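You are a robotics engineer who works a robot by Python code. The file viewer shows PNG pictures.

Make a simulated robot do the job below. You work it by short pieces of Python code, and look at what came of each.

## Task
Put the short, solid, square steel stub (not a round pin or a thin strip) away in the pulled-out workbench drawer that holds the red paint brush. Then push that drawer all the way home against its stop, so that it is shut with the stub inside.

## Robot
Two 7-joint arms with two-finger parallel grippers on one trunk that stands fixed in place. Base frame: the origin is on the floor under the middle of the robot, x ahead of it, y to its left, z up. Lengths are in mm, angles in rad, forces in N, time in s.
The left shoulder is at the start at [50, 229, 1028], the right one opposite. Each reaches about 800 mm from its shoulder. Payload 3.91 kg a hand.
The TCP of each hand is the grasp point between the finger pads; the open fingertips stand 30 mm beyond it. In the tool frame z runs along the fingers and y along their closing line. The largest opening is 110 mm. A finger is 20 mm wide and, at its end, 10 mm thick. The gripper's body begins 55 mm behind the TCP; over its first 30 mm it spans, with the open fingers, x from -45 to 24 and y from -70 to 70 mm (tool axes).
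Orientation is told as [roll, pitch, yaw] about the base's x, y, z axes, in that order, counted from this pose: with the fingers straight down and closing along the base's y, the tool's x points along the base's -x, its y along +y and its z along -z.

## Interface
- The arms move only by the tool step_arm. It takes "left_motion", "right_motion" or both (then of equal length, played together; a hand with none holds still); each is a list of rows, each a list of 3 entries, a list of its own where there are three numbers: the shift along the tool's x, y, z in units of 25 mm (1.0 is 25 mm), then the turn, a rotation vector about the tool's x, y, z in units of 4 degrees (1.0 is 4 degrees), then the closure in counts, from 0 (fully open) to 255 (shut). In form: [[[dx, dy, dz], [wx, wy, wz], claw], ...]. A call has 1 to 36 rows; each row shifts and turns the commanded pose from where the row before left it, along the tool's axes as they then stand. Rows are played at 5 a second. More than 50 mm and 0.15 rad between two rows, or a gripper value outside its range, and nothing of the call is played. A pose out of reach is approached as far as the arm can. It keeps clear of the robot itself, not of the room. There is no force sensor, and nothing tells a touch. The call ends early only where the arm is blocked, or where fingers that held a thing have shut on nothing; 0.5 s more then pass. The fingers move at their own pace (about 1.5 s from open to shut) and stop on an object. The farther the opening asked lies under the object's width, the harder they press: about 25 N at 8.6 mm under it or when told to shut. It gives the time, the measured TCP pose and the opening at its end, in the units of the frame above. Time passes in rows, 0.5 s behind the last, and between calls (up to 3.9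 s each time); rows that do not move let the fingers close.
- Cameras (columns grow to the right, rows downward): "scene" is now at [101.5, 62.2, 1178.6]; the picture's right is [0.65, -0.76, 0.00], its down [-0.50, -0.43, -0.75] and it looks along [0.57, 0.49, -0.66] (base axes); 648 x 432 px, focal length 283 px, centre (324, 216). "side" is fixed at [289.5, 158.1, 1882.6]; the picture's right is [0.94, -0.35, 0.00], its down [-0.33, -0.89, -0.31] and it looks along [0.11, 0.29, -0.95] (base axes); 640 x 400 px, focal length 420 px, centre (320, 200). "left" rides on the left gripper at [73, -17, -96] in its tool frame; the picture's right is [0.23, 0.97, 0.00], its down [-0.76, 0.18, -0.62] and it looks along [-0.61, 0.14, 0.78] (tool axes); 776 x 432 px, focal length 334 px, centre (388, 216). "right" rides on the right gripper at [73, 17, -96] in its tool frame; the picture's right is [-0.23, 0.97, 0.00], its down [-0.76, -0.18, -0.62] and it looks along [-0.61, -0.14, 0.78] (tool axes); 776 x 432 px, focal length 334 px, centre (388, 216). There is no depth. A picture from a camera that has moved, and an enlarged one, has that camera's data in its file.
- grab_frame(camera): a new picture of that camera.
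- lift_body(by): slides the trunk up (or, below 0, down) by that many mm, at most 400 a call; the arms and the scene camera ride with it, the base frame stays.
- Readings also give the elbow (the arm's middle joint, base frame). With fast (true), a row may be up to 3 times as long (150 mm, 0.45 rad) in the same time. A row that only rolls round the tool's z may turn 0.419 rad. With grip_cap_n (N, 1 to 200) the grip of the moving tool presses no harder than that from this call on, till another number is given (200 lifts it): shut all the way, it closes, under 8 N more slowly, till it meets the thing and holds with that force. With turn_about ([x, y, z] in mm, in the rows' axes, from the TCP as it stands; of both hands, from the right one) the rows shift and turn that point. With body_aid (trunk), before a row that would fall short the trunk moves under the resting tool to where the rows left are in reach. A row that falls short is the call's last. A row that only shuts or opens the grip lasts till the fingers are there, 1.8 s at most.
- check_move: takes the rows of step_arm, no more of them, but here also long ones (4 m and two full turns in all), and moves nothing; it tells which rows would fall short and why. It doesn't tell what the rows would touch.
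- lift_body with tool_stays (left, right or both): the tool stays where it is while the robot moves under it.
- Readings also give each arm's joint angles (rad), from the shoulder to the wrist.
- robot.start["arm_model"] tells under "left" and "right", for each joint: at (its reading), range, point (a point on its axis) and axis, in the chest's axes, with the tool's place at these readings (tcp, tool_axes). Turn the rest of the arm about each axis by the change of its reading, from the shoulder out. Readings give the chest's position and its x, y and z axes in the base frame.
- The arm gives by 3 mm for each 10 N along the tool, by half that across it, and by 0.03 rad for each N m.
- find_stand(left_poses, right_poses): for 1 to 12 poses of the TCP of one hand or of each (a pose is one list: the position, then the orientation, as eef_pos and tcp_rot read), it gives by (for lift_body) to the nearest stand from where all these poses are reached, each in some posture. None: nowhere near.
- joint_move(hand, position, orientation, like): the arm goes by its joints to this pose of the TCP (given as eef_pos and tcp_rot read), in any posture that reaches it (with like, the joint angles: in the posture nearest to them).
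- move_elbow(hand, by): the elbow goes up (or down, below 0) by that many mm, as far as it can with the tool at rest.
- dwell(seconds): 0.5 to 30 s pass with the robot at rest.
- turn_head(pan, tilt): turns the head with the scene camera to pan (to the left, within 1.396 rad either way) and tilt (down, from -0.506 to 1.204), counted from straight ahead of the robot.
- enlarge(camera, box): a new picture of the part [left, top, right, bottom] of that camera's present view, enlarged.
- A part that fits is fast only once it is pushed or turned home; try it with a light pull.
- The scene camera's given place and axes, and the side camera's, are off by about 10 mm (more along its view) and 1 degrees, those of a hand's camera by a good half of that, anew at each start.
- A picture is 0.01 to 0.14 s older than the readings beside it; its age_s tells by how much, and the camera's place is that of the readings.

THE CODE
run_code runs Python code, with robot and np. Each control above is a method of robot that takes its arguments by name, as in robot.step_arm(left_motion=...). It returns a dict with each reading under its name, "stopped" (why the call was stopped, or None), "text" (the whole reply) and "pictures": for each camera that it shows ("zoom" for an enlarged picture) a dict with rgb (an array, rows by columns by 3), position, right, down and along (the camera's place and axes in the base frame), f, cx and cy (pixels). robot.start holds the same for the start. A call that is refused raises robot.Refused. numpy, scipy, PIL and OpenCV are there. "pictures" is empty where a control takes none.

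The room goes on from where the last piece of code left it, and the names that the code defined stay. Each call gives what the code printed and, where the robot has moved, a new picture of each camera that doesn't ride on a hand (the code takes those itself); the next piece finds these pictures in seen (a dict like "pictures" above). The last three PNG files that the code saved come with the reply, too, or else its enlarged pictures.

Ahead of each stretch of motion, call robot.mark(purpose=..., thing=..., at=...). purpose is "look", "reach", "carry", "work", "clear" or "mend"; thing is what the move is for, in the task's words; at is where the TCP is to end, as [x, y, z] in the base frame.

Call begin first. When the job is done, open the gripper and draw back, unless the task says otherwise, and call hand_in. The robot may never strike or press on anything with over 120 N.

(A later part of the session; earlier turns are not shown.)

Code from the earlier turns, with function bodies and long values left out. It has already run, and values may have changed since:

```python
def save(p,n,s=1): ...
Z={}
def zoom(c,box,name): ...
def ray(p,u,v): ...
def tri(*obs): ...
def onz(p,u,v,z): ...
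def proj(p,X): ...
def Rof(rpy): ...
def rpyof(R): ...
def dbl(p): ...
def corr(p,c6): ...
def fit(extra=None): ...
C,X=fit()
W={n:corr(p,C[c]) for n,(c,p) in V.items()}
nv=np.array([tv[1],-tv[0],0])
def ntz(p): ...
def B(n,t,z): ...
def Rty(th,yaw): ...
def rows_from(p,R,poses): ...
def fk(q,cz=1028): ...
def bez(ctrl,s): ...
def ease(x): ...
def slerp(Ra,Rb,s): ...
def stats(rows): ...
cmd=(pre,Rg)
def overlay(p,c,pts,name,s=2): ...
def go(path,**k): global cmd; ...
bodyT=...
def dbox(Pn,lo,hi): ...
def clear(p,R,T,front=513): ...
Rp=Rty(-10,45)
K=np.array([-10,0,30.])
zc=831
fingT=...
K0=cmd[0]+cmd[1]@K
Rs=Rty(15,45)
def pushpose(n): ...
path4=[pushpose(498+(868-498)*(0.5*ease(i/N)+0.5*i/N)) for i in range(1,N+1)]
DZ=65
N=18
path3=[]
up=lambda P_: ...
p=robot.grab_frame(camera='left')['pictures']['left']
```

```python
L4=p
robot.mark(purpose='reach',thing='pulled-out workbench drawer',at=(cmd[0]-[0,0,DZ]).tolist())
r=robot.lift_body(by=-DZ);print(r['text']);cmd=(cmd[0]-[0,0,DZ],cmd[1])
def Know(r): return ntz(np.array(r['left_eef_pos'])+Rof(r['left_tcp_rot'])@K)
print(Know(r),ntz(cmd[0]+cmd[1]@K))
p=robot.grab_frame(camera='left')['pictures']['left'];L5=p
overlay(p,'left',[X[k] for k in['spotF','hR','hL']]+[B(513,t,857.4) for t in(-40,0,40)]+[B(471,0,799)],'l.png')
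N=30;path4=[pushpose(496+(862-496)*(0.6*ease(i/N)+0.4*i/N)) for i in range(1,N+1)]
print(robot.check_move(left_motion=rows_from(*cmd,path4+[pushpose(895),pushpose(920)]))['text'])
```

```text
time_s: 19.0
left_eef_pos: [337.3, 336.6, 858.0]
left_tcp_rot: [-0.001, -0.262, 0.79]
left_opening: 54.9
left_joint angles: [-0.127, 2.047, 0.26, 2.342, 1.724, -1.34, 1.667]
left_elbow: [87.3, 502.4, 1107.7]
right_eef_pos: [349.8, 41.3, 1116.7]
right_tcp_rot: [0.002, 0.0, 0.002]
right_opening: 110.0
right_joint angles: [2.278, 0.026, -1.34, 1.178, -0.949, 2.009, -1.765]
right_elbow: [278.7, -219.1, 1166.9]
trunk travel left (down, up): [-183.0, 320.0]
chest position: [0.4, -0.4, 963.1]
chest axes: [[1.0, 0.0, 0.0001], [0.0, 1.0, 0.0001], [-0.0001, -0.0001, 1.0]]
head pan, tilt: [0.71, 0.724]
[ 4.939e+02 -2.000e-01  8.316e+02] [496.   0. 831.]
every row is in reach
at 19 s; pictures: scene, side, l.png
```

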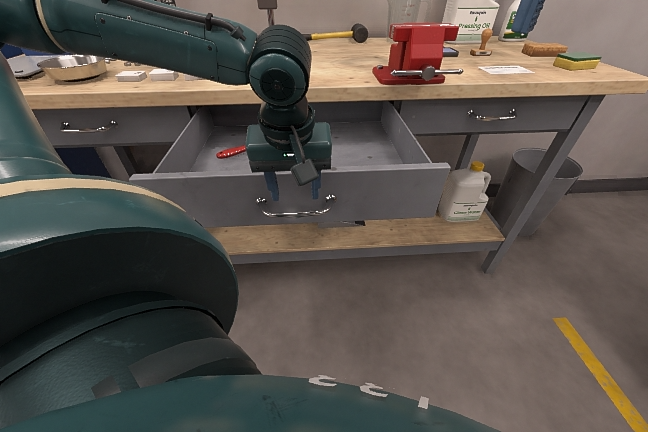

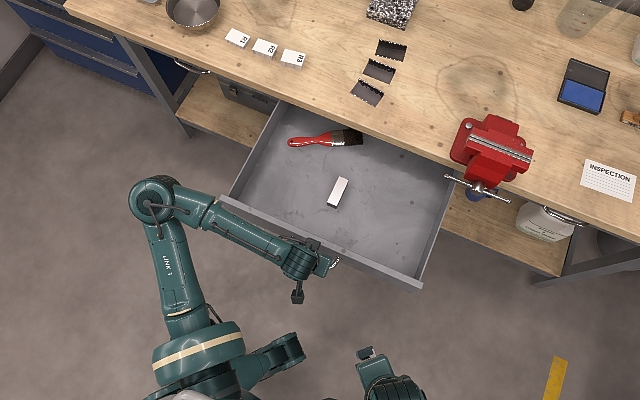

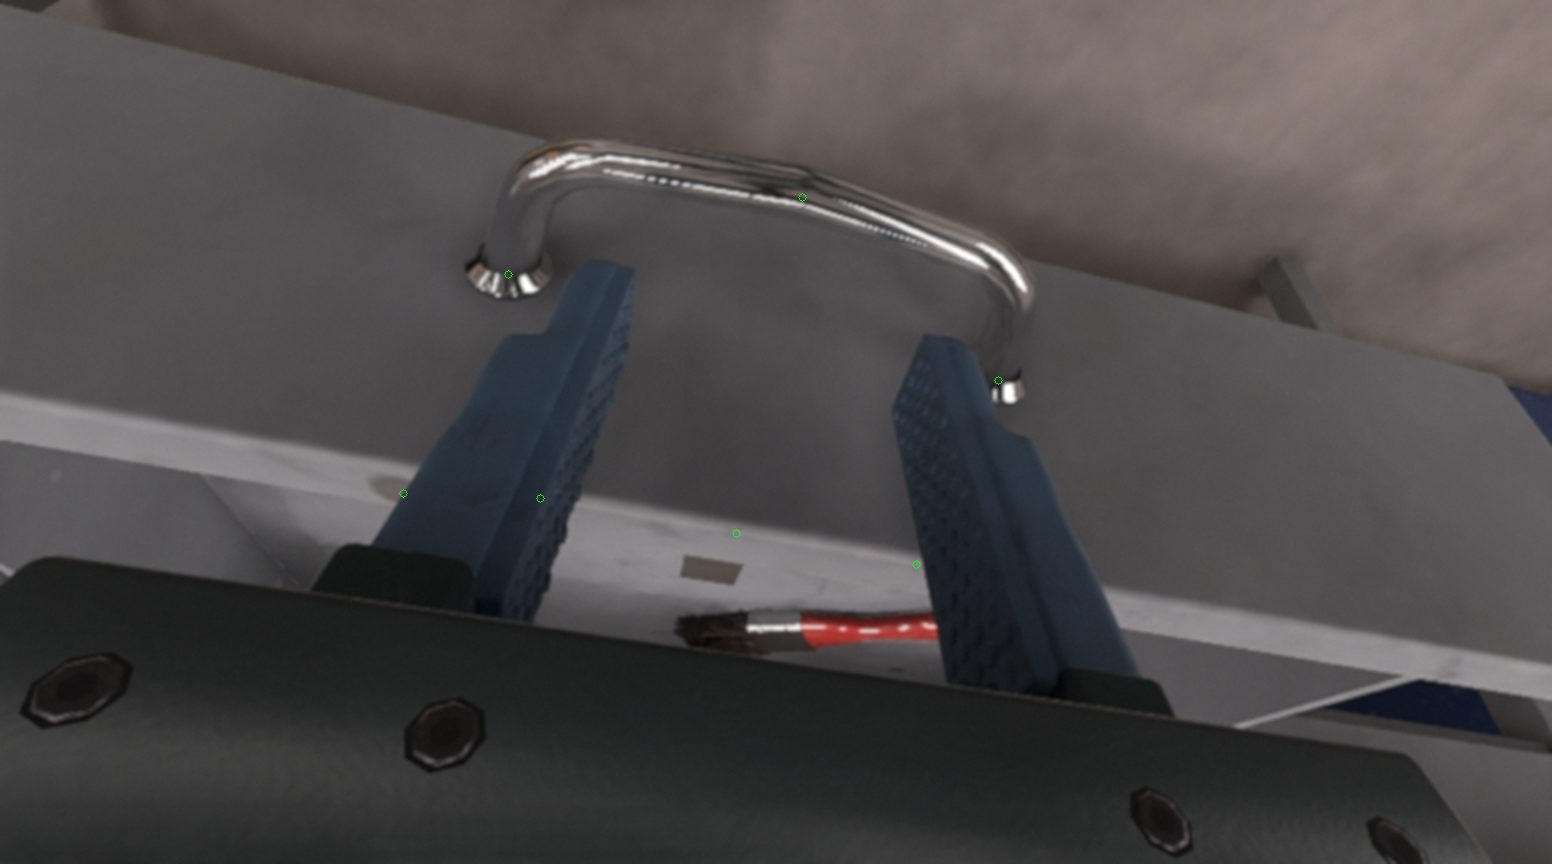

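```python
robot.mark(purpose='work',thing='pulled-out workbench drawer',at=pushpose(886)[0].tolist())
r=go([pushpose(496+30*ease(i/5)) for i in range(1,6)]);print(Know(r))
p=robot.grab_frame(camera='left')['pictures']['left']
overlay(p,'left',[X[k] for k in['spotF','hR','hL']]+[B(513,t,857.4) for t in(-40,0,40)]+[B(471,0,799)],'l.png')
zoom('side',[320,210,440,300],'z')
zoom('scene',[370,80,530,180],'z2')
```

```text
5 max mm 8.787568783789586 max rad 0.0067777252538057395
stopped None t 20.4 pos [356.1 356.3 859. ] ntz [5.037e+02 3.000e-01 8.590e+02] err ntz [-4.5  0.4  1.9] rot err [-0.001  0.012  0.002] open 54.6 elbow [93.7, 502.4, 1103.8] [-0.154, 2.039, 0.246, 2.255, 1.709, -1.333, 1.58] [0.4, -0.6, 963.1]
[5.212e+02 4.000e-01 8.326e+02]
z {'position': array([ 289.5,  158.1, 1882.6]), 'right': array([ 0.9363, -0.3511,  0.    ]), 'down': array([-0.334 , -0.8906, -0.3087]), 'along': array([ 0.1084,  0.289 , -0.9512]), 'f': 1866.1, 'cx': 53.3, 'cy': -44.4, 'age_s': 0.115} (400, 640, 3)
z2 {'position': array([ 101.4,   61.8, 1114.5]), 'right': array([ 6.522e-01, -7.580e-01, -2.000e-04]), 'down': array([-0.502 , -0.4317, -0.7495]), 'along': array([ 0.568 ,  0.4889, -0.6621]), 'f': 1144.5, 'cx': -186.3, 'cy': 564.3, 'age_s': 0.119} (432, 648, 3)
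at 20 s; pictures: scene, side, l.png, z.png, z2.png
```

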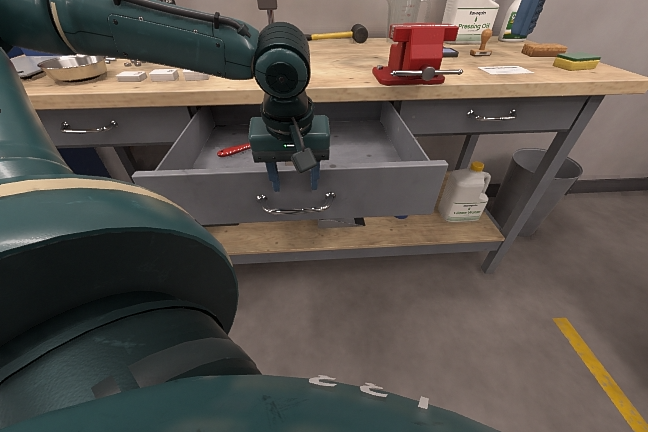

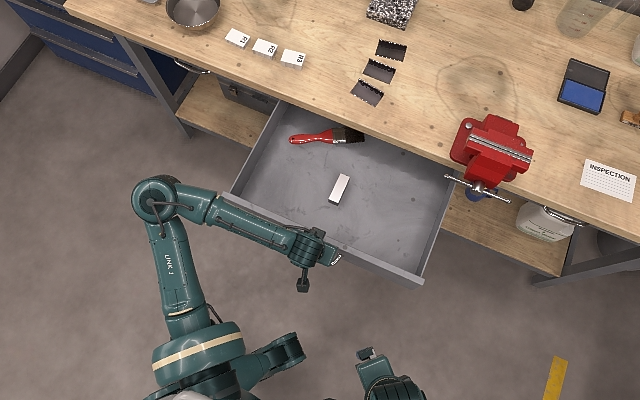

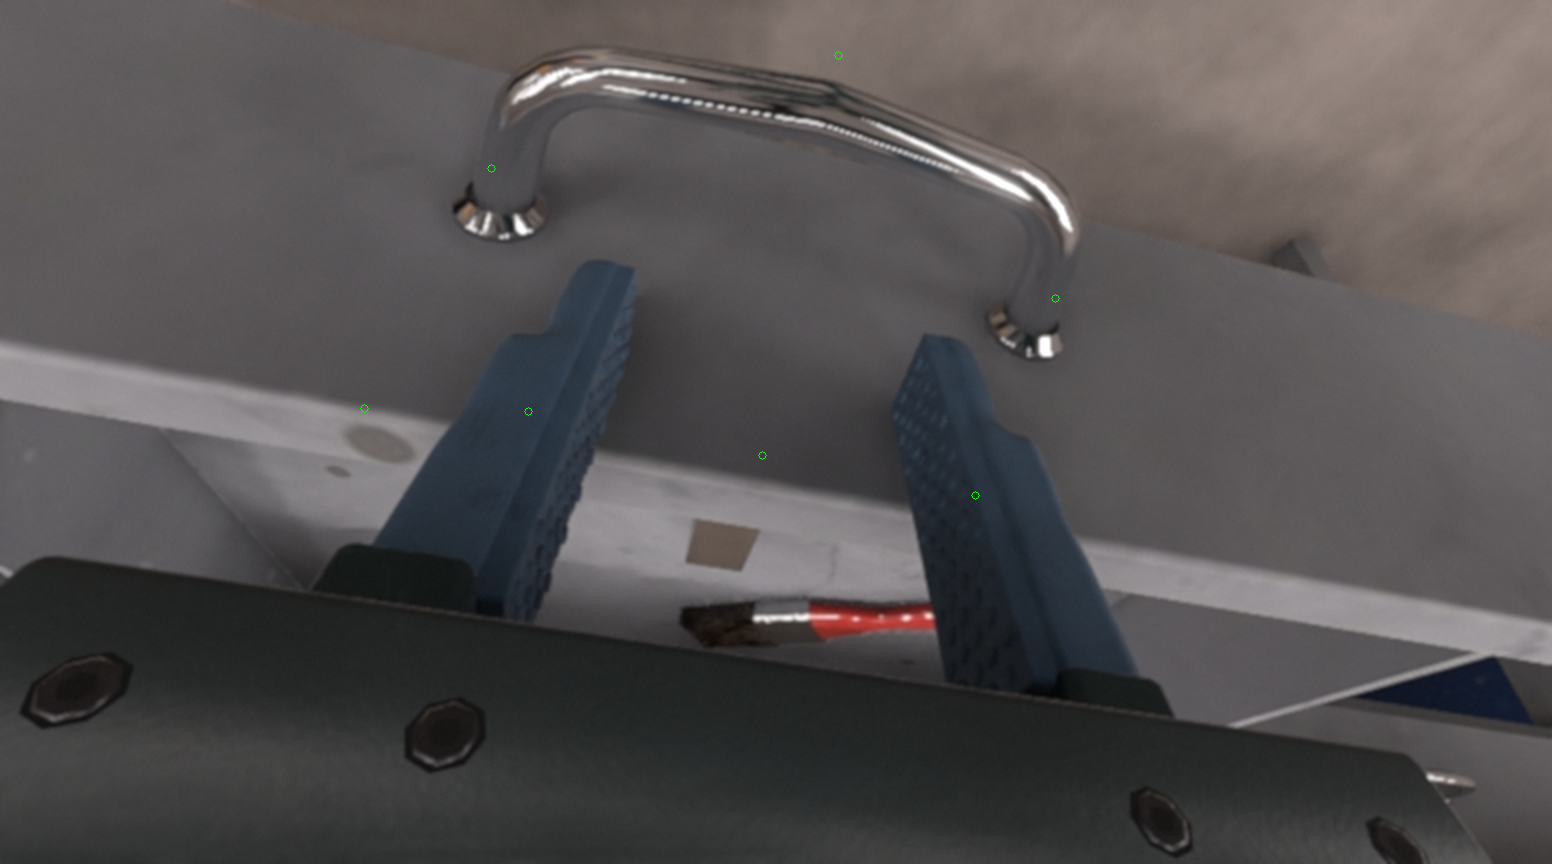

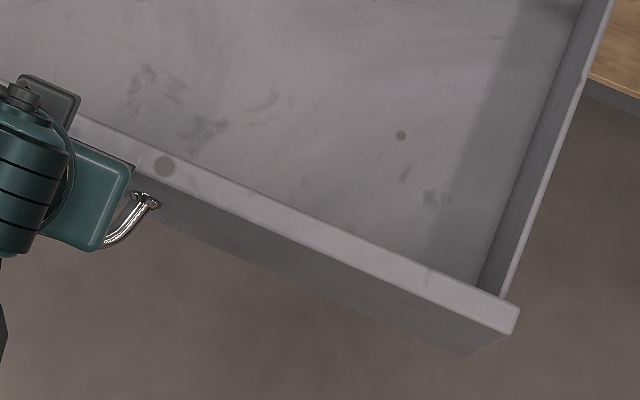

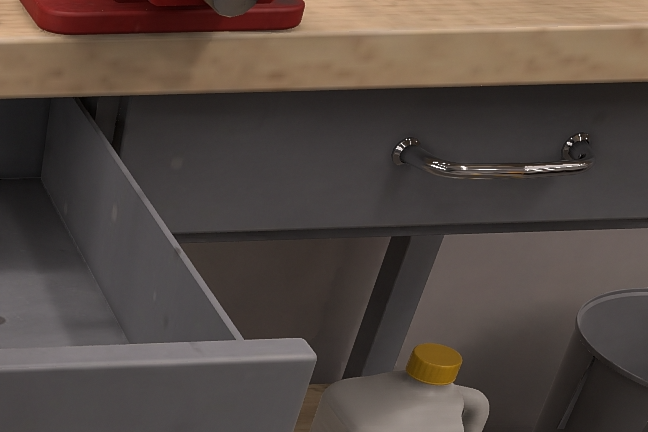

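```python
w=corr(Z['z2'],C['scene']);print('neighbour handle',ntz(onz(w,405,151,800)),ntz(tri((w,405,151),(W['cr'],494,116))[0]),'front corner',ntz(onz(w,317,355,857.4)),ntz(onz(corr(Z['z'],C['side']),511,334,857.4)))
N=24;path4=[pushpose(526+(862-526)*(0.7*ease(i/N)+0.3*i/N)) for i in range(1,N+1)]
r=go(path4);print(Know(r))
p=robot.grab_frame(camera='left')['pictures']['left'];save(p,'l.png',2);L6=p
zoom('scene',[330,80,490,180],'z2')
zoom('side',[310,90,430,180],'z')
```

```text
neighbour handle [ 886.4 -502.2  800. ] [ 888.1 -503.5  799.3] front corner [ 523.5 -274.4  857.4] [ 523.2 -275.3  857.4]
24 max mm 18.45051324676667 max rad 0.09570627805498659
stopped None t 25.6 pos [586.3 584.5 831.1] ntz [827.9  -0.9 831.1] err ntz [-2.6 -0.9  2. ] rot err [-0.001 -0.005  0.002] open 54.7 elbow [215.9, 475.9, 1055.1] [-0.955, 2.203, 0.302, 1.506, 0.316, -0.923, 2.215] [0.2, -0.5, 964.0]
[859.4  -0.9 833.2]
z2 {'position': array([ 101.3,   62. , 1113.9]), 'right': array([ 0.6522, -0.758 ,  0.    ]), 'down': array([-0.5019, -0.4318, -0.7494]), 'along': array([ 0.568 ,  0.4888, -0.6621]), 'f': 1144.5, 'cx': -24.3, 'cy': 564.3, 'age_s': 0.107} (432, 648, 3)
z {'position': array([ 289.5,  158.1, 1882.6]), 'right': array([ 0.9363, -0.3511,  0.    ]), 'down': array([-0.334 , -0.8906, -0.3087]), 'along': array([ 0.1084,  0.289 , -0.9512]), 'f': 1866.1, 'cx': 97.8, 'cy': 488.9, 'age_s': 0.136} (400, 640, 3)
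at 26 s; pictures: scene, side, l.png, z2.png, z.png
```

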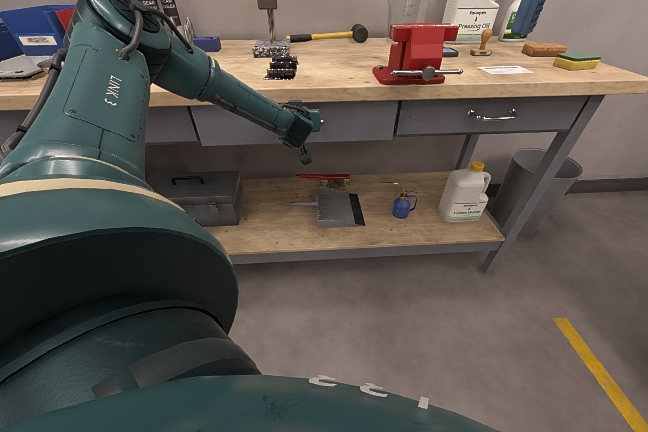

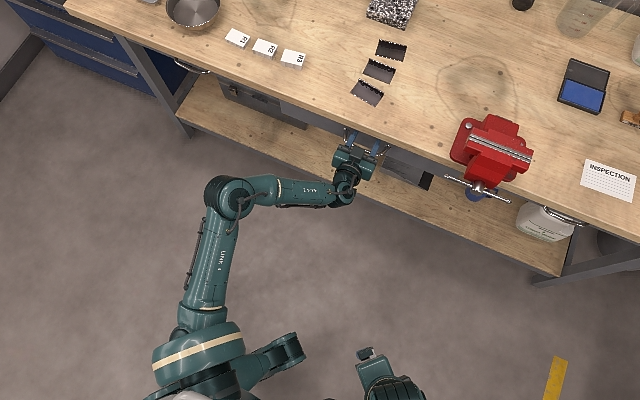

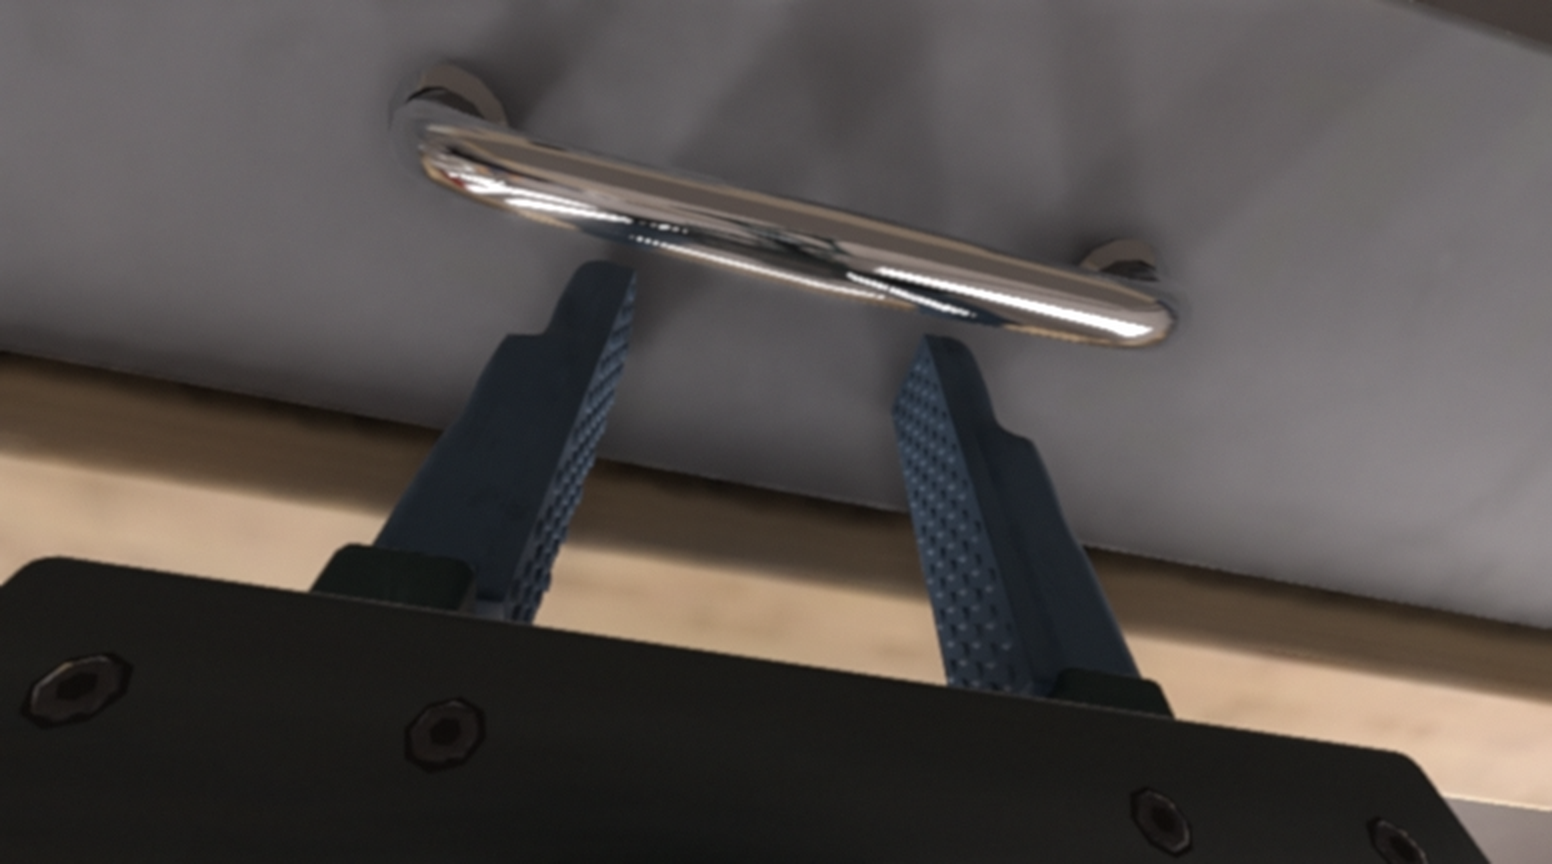

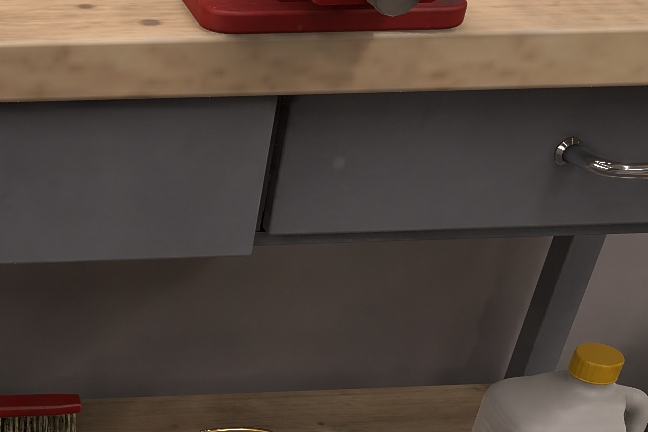

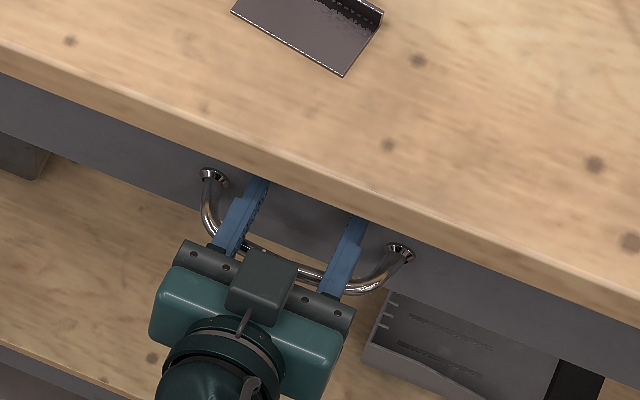

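```python
w=corr(Z['z2'],C['scene']);ws=corr(Z['z'],C['side'])
print('our corner',ntz(onz(w,252,255,742.8)),'neigh corner',ntz(onz(w,268,233,742.8)),'carcass',ntz(onz(w,255,246,742.8)))
print('our handle',ntz(onz(ws,213,179,800)),ntz(onz(ws,400,252,800)))
w4=dbl(corr(L4,C['left']))
x,e=tri((w4,1243,703),(W['cl'],56,146));print('left neigh foot',ntz(x),e,ntz(onz(w4,1243,703,800)))
print('neigh bars side',ntz(onz(W['S'],380,137,800)),ntz(onz(W['S'],1125,438,800)))
x,e=tri((W['S'],1125,438),(W['cr'],585,136));print(ntz(x),e)
```

```text
our corner [ 853.  -272.4  742.8] neigh corner [ 887.5 -293.1  742.8] carcass [ 867.  -278.1  742.8]
our handle [856.5  65.1 800. ] [858.2 -63.6 800. ]
left neigh foot [890.8 508.4 798.3] [1.7, 1.7] [890.7 506.9 800. ]
neigh bars side [853.  573.7 800. ] [ 852.9 -566.7  800. ]
[ 856.8 -566.3  795.2] [2.9, 2.9]
at 26 s; pictures: none, as the robot has not moved
```

```python
r=go([pushpose(862+32*ease(i/7)) for i in range(1,8)]);print(Know(r))
zoom('scene',[330,80,490,180],'z2')
zoom('side',[310,90,430,180],'z')
```

```text
7 max mm 6.810495626822112 max rad 0.0
stopped None t 27.2 pos [608.8 608.  830.1] ntz [ 8.604e+02 -2.000e-01  8.301e+02] err ntz [-2.  -0.2  1. ] rot err [-0.001 -0.001  0.002] open 54.9 elbow [229.2, 468.8, 1048.9] [-1.038, 2.243, 0.335, 1.339, 0.351, -0.81, 2.204] [0.4, -0.3, 964.0]
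[ 8.92e+02 -2.00e-01  8.32e+02]
z2 {'position': array([ 101.5,   62.2, 1113.9]), 'right': array([ 0.6522, -0.758 ,  0.    ]), 'down': array([-0.5022, -0.432 , -0.7491]), 'along': array([ 0.5679,  0.4886, -0.6624]), 'f': 1144.5, 'cx': -24.3, 'cy': 564.3, 'age_s': 0.121} (432, 648, 3)
z {'position': array([ 289.5,  158.1, 1882.6]), 'right': array([ 0.9363, -0.3511,  0.    ]), 'down': array([-0.334 , -0.8906, -0.3087]), 'along': array([ 0.1084,  0.289 , -0.9512]), 'f': 1866.1, 'cx': 97.8, 'cy': 488.9, 'age_s': 0.117} (400, 640, 3)
at 27 s; pictures: scene, side, z2.png, z.png
```

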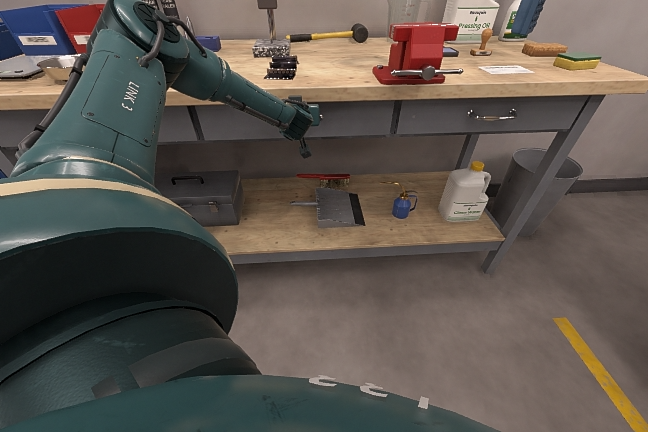

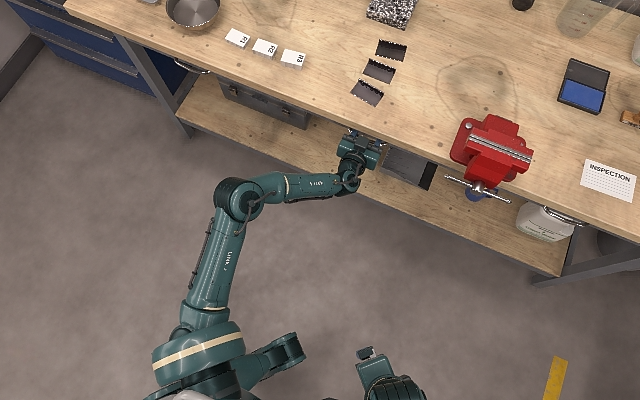

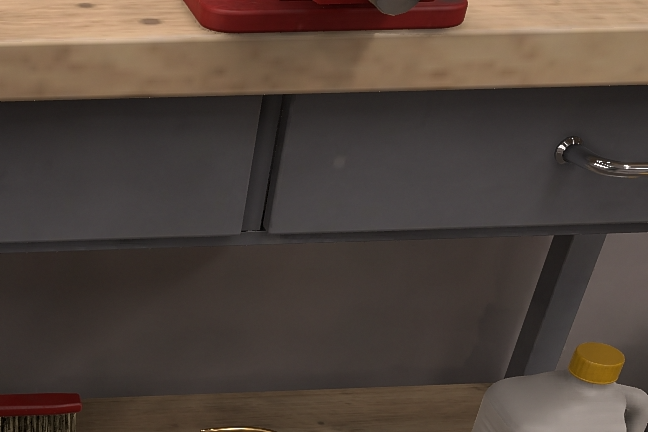

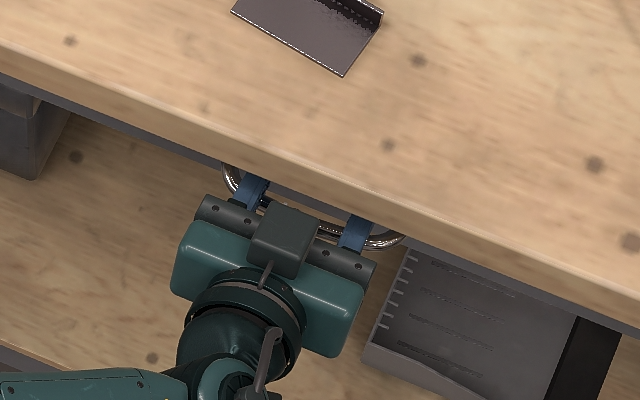

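```python
r=go([pushpose(894+9*ease(i/4)) for i in range(1,5)]);print(Know(r))
zoom('scene',[330,80,490,180],'z2')
zoom('side',[310,90,430,180],'z')
p=robot.grab_frame(camera='left')['pictures']['left'];save(p,'l.png',2)
```

```text
4 max mm 3.093750000000023 max rad 0.0
stopped None t 28.2 pos [609.  607.9 830.3] ntz [ 8.605e+02 -4.000e-01  8.303e+02] err ntz [-11.   -0.4   1.2] rot err [-0.001  0.001  0.002] open 54.9 elbow [234.3, 465.4, 1044.0] [-1.047, 2.246, 0.339, 1.328, 0.358, -0.803, 2.203] [-2.1, 0.2, 964.5]
[ 8.920e+02 -4.000e-01  8.322e+02]
z2 {'position': array([  99.9,   61.1, 1114.2]), 'right': array([ 6.522e-01, -7.580e-01,  3.000e-04]), 'down': array([-0.5006, -0.431 , -0.7508]), 'along': array([ 0.5692,  0.4895, -0.6606]), 'f': 1144.5, 'cx': -24.3, 'cy': 564.3, 'age_s': 0.119} (432, 648, 3)
z {'position': array([ 289.5,  158.1, 1882.6]), 'right': array([ 0.9363, -0.3511,  0.    ]), 'down': array([-0.334 , -0.8906, -0.3087]), 'along': array([ 0.1084,  0.289 , -0.9512]), 'f': 1866.1, 'cx': 97.8, 'cy': 488.9, 'age_s': 0.115} (400, 640, 3)
at 28 s; pictures: scene, side, z2.png, z.png, l.png
```

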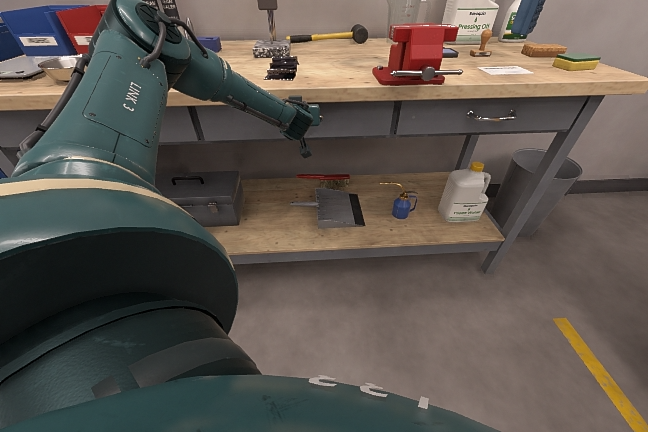

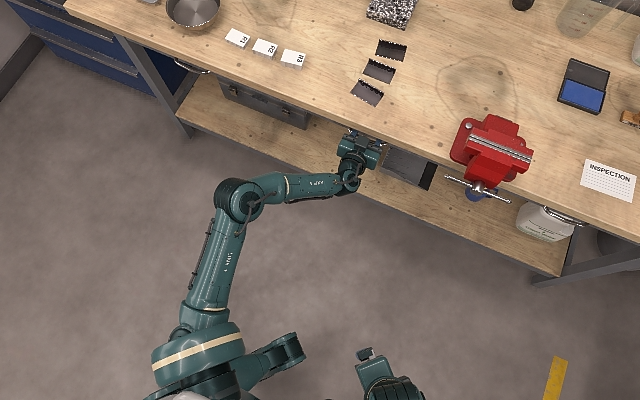

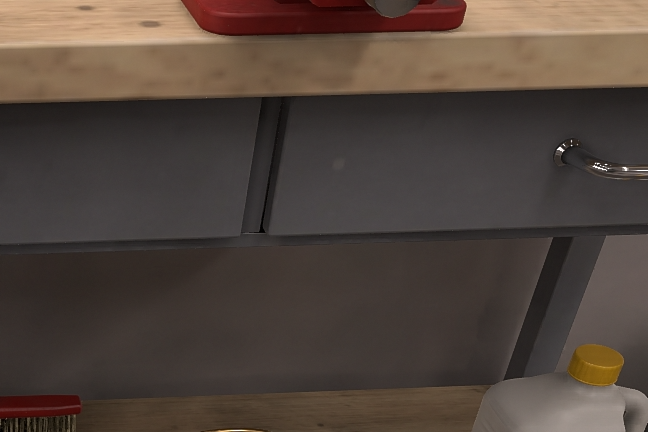

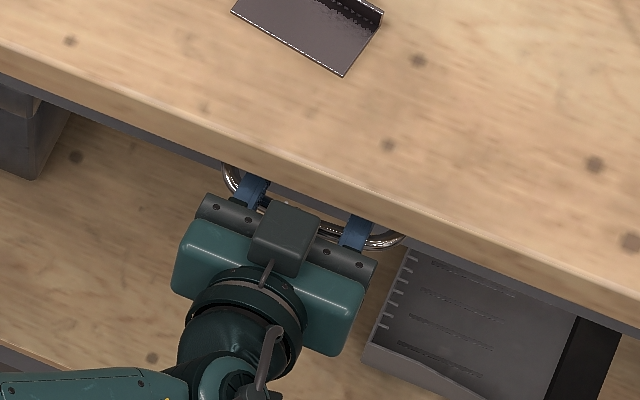

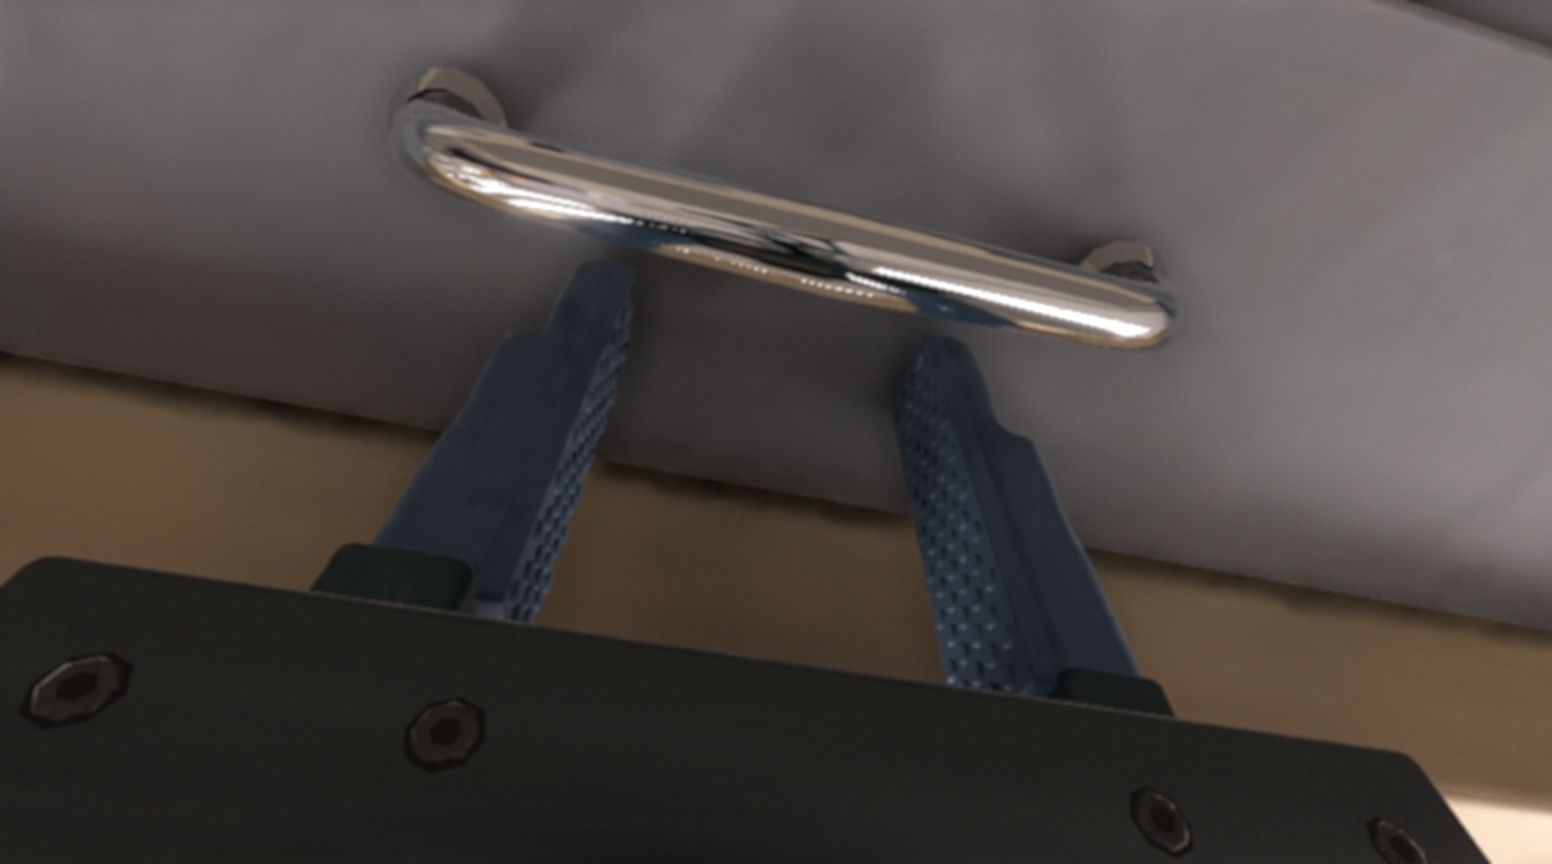

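```python
p0,Rk=cmd;N=12
path=[(p0-nv*140*ease(i/N)+np.array([0,0,15.])*ease(i/N)**2,Rk,128*(1-ease((i-3)/7))) for i in range(1,N+1)]
robot.mark(purpose='clear',thing='workbench drawer',at=path[-1][0].tolist())
r=go(path);print(Know(r))
zoom('scene',[330,80,490,180],'z2')
zoom('side',[310,90,430,180],'z')
zoom('scene',[150,80,270,160],'z3')
```

```text
12 max mm 17.46320201769803 max rad 0.0
stopped None t 30.9 pos [515.4 515.4 844.4] ntz [7.289e+02 3.000e-01 8.444e+02] err ntz [-2.5  0.3  0.3] rot err [ 0.002 -0.002  0.002] open 110.0 elbow [168.6, 492.9, 1075.3] [-0.707, 2.103, 0.206, 1.948, 0.29, -1.225, 2.182] [0.3, -0.2, 963.4]
[7.604e+02 2.000e-01 8.464e+02]
z2 {'position': array([ 101.5,   62.2, 1113.3]), 'right': array([ 0.6522, -0.758 ,  0.    ]), 'down': array([-0.5021, -0.432 , -0.7491]), 'along': array([ 0.5679,  0.4886, -0.6624]), 'f': 1144.5, 'cx': -24.3, 'cy': 564.3, 'age_s': 0.115} (432, 648, 3)
z {'position': array([ 289.5,  158.1, 1882.6]), 'right': array([ 0.9363, -0.3511,  0.    ]), 'down': array([-0.334 , -0.8906, -0.3087]), 'along': array([ 0.1084,  0.289 , -0.9512]), 'f': 1866.1, 'cx': 97.8, 'cy': 488.9, 'age_s': 0.11} (400, 640, 3)
z3 {'position': array([ 101.5,   62.2, 1113.3]), 'right': array([ 0.6522, -0.758 ,  0.    ]), 'down': array([-0.5021, -0.432 , -0.7491]), 'along': array([ 0.5679,  0.4886, -0.6624]), 'f': 1526.0, 'cx': 939.6, 'cy': 734.4, 'age_s': 0.115} (432, 648, 3)
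at 31 s; pictures: scene, side, z2.png, z.png, z3.png
```

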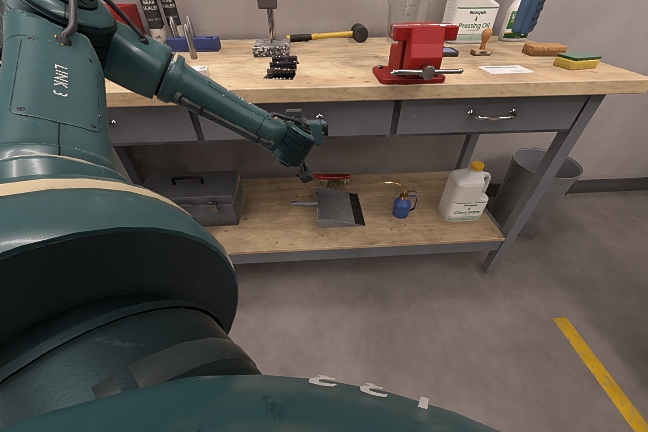

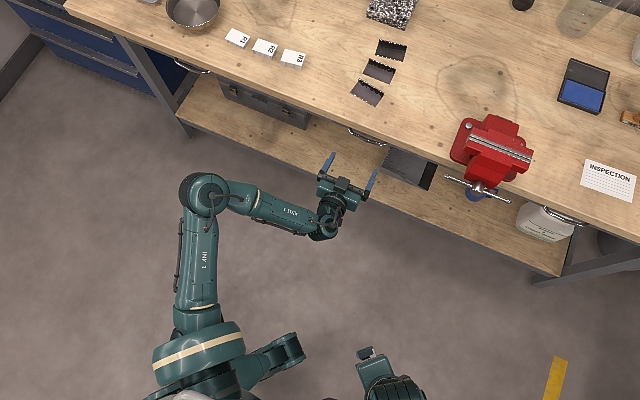

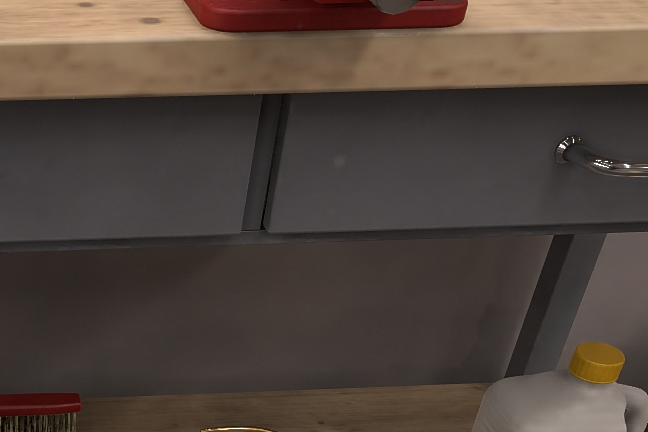

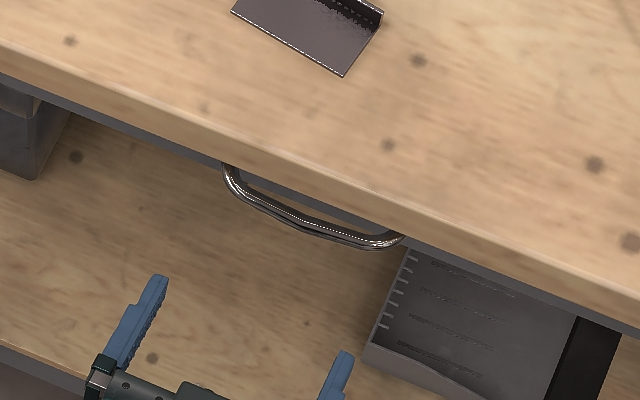

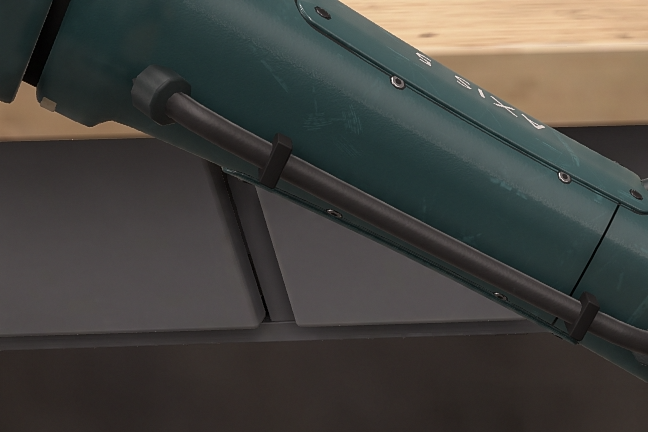

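Request:
hand_in()

```text
Handed in.
```

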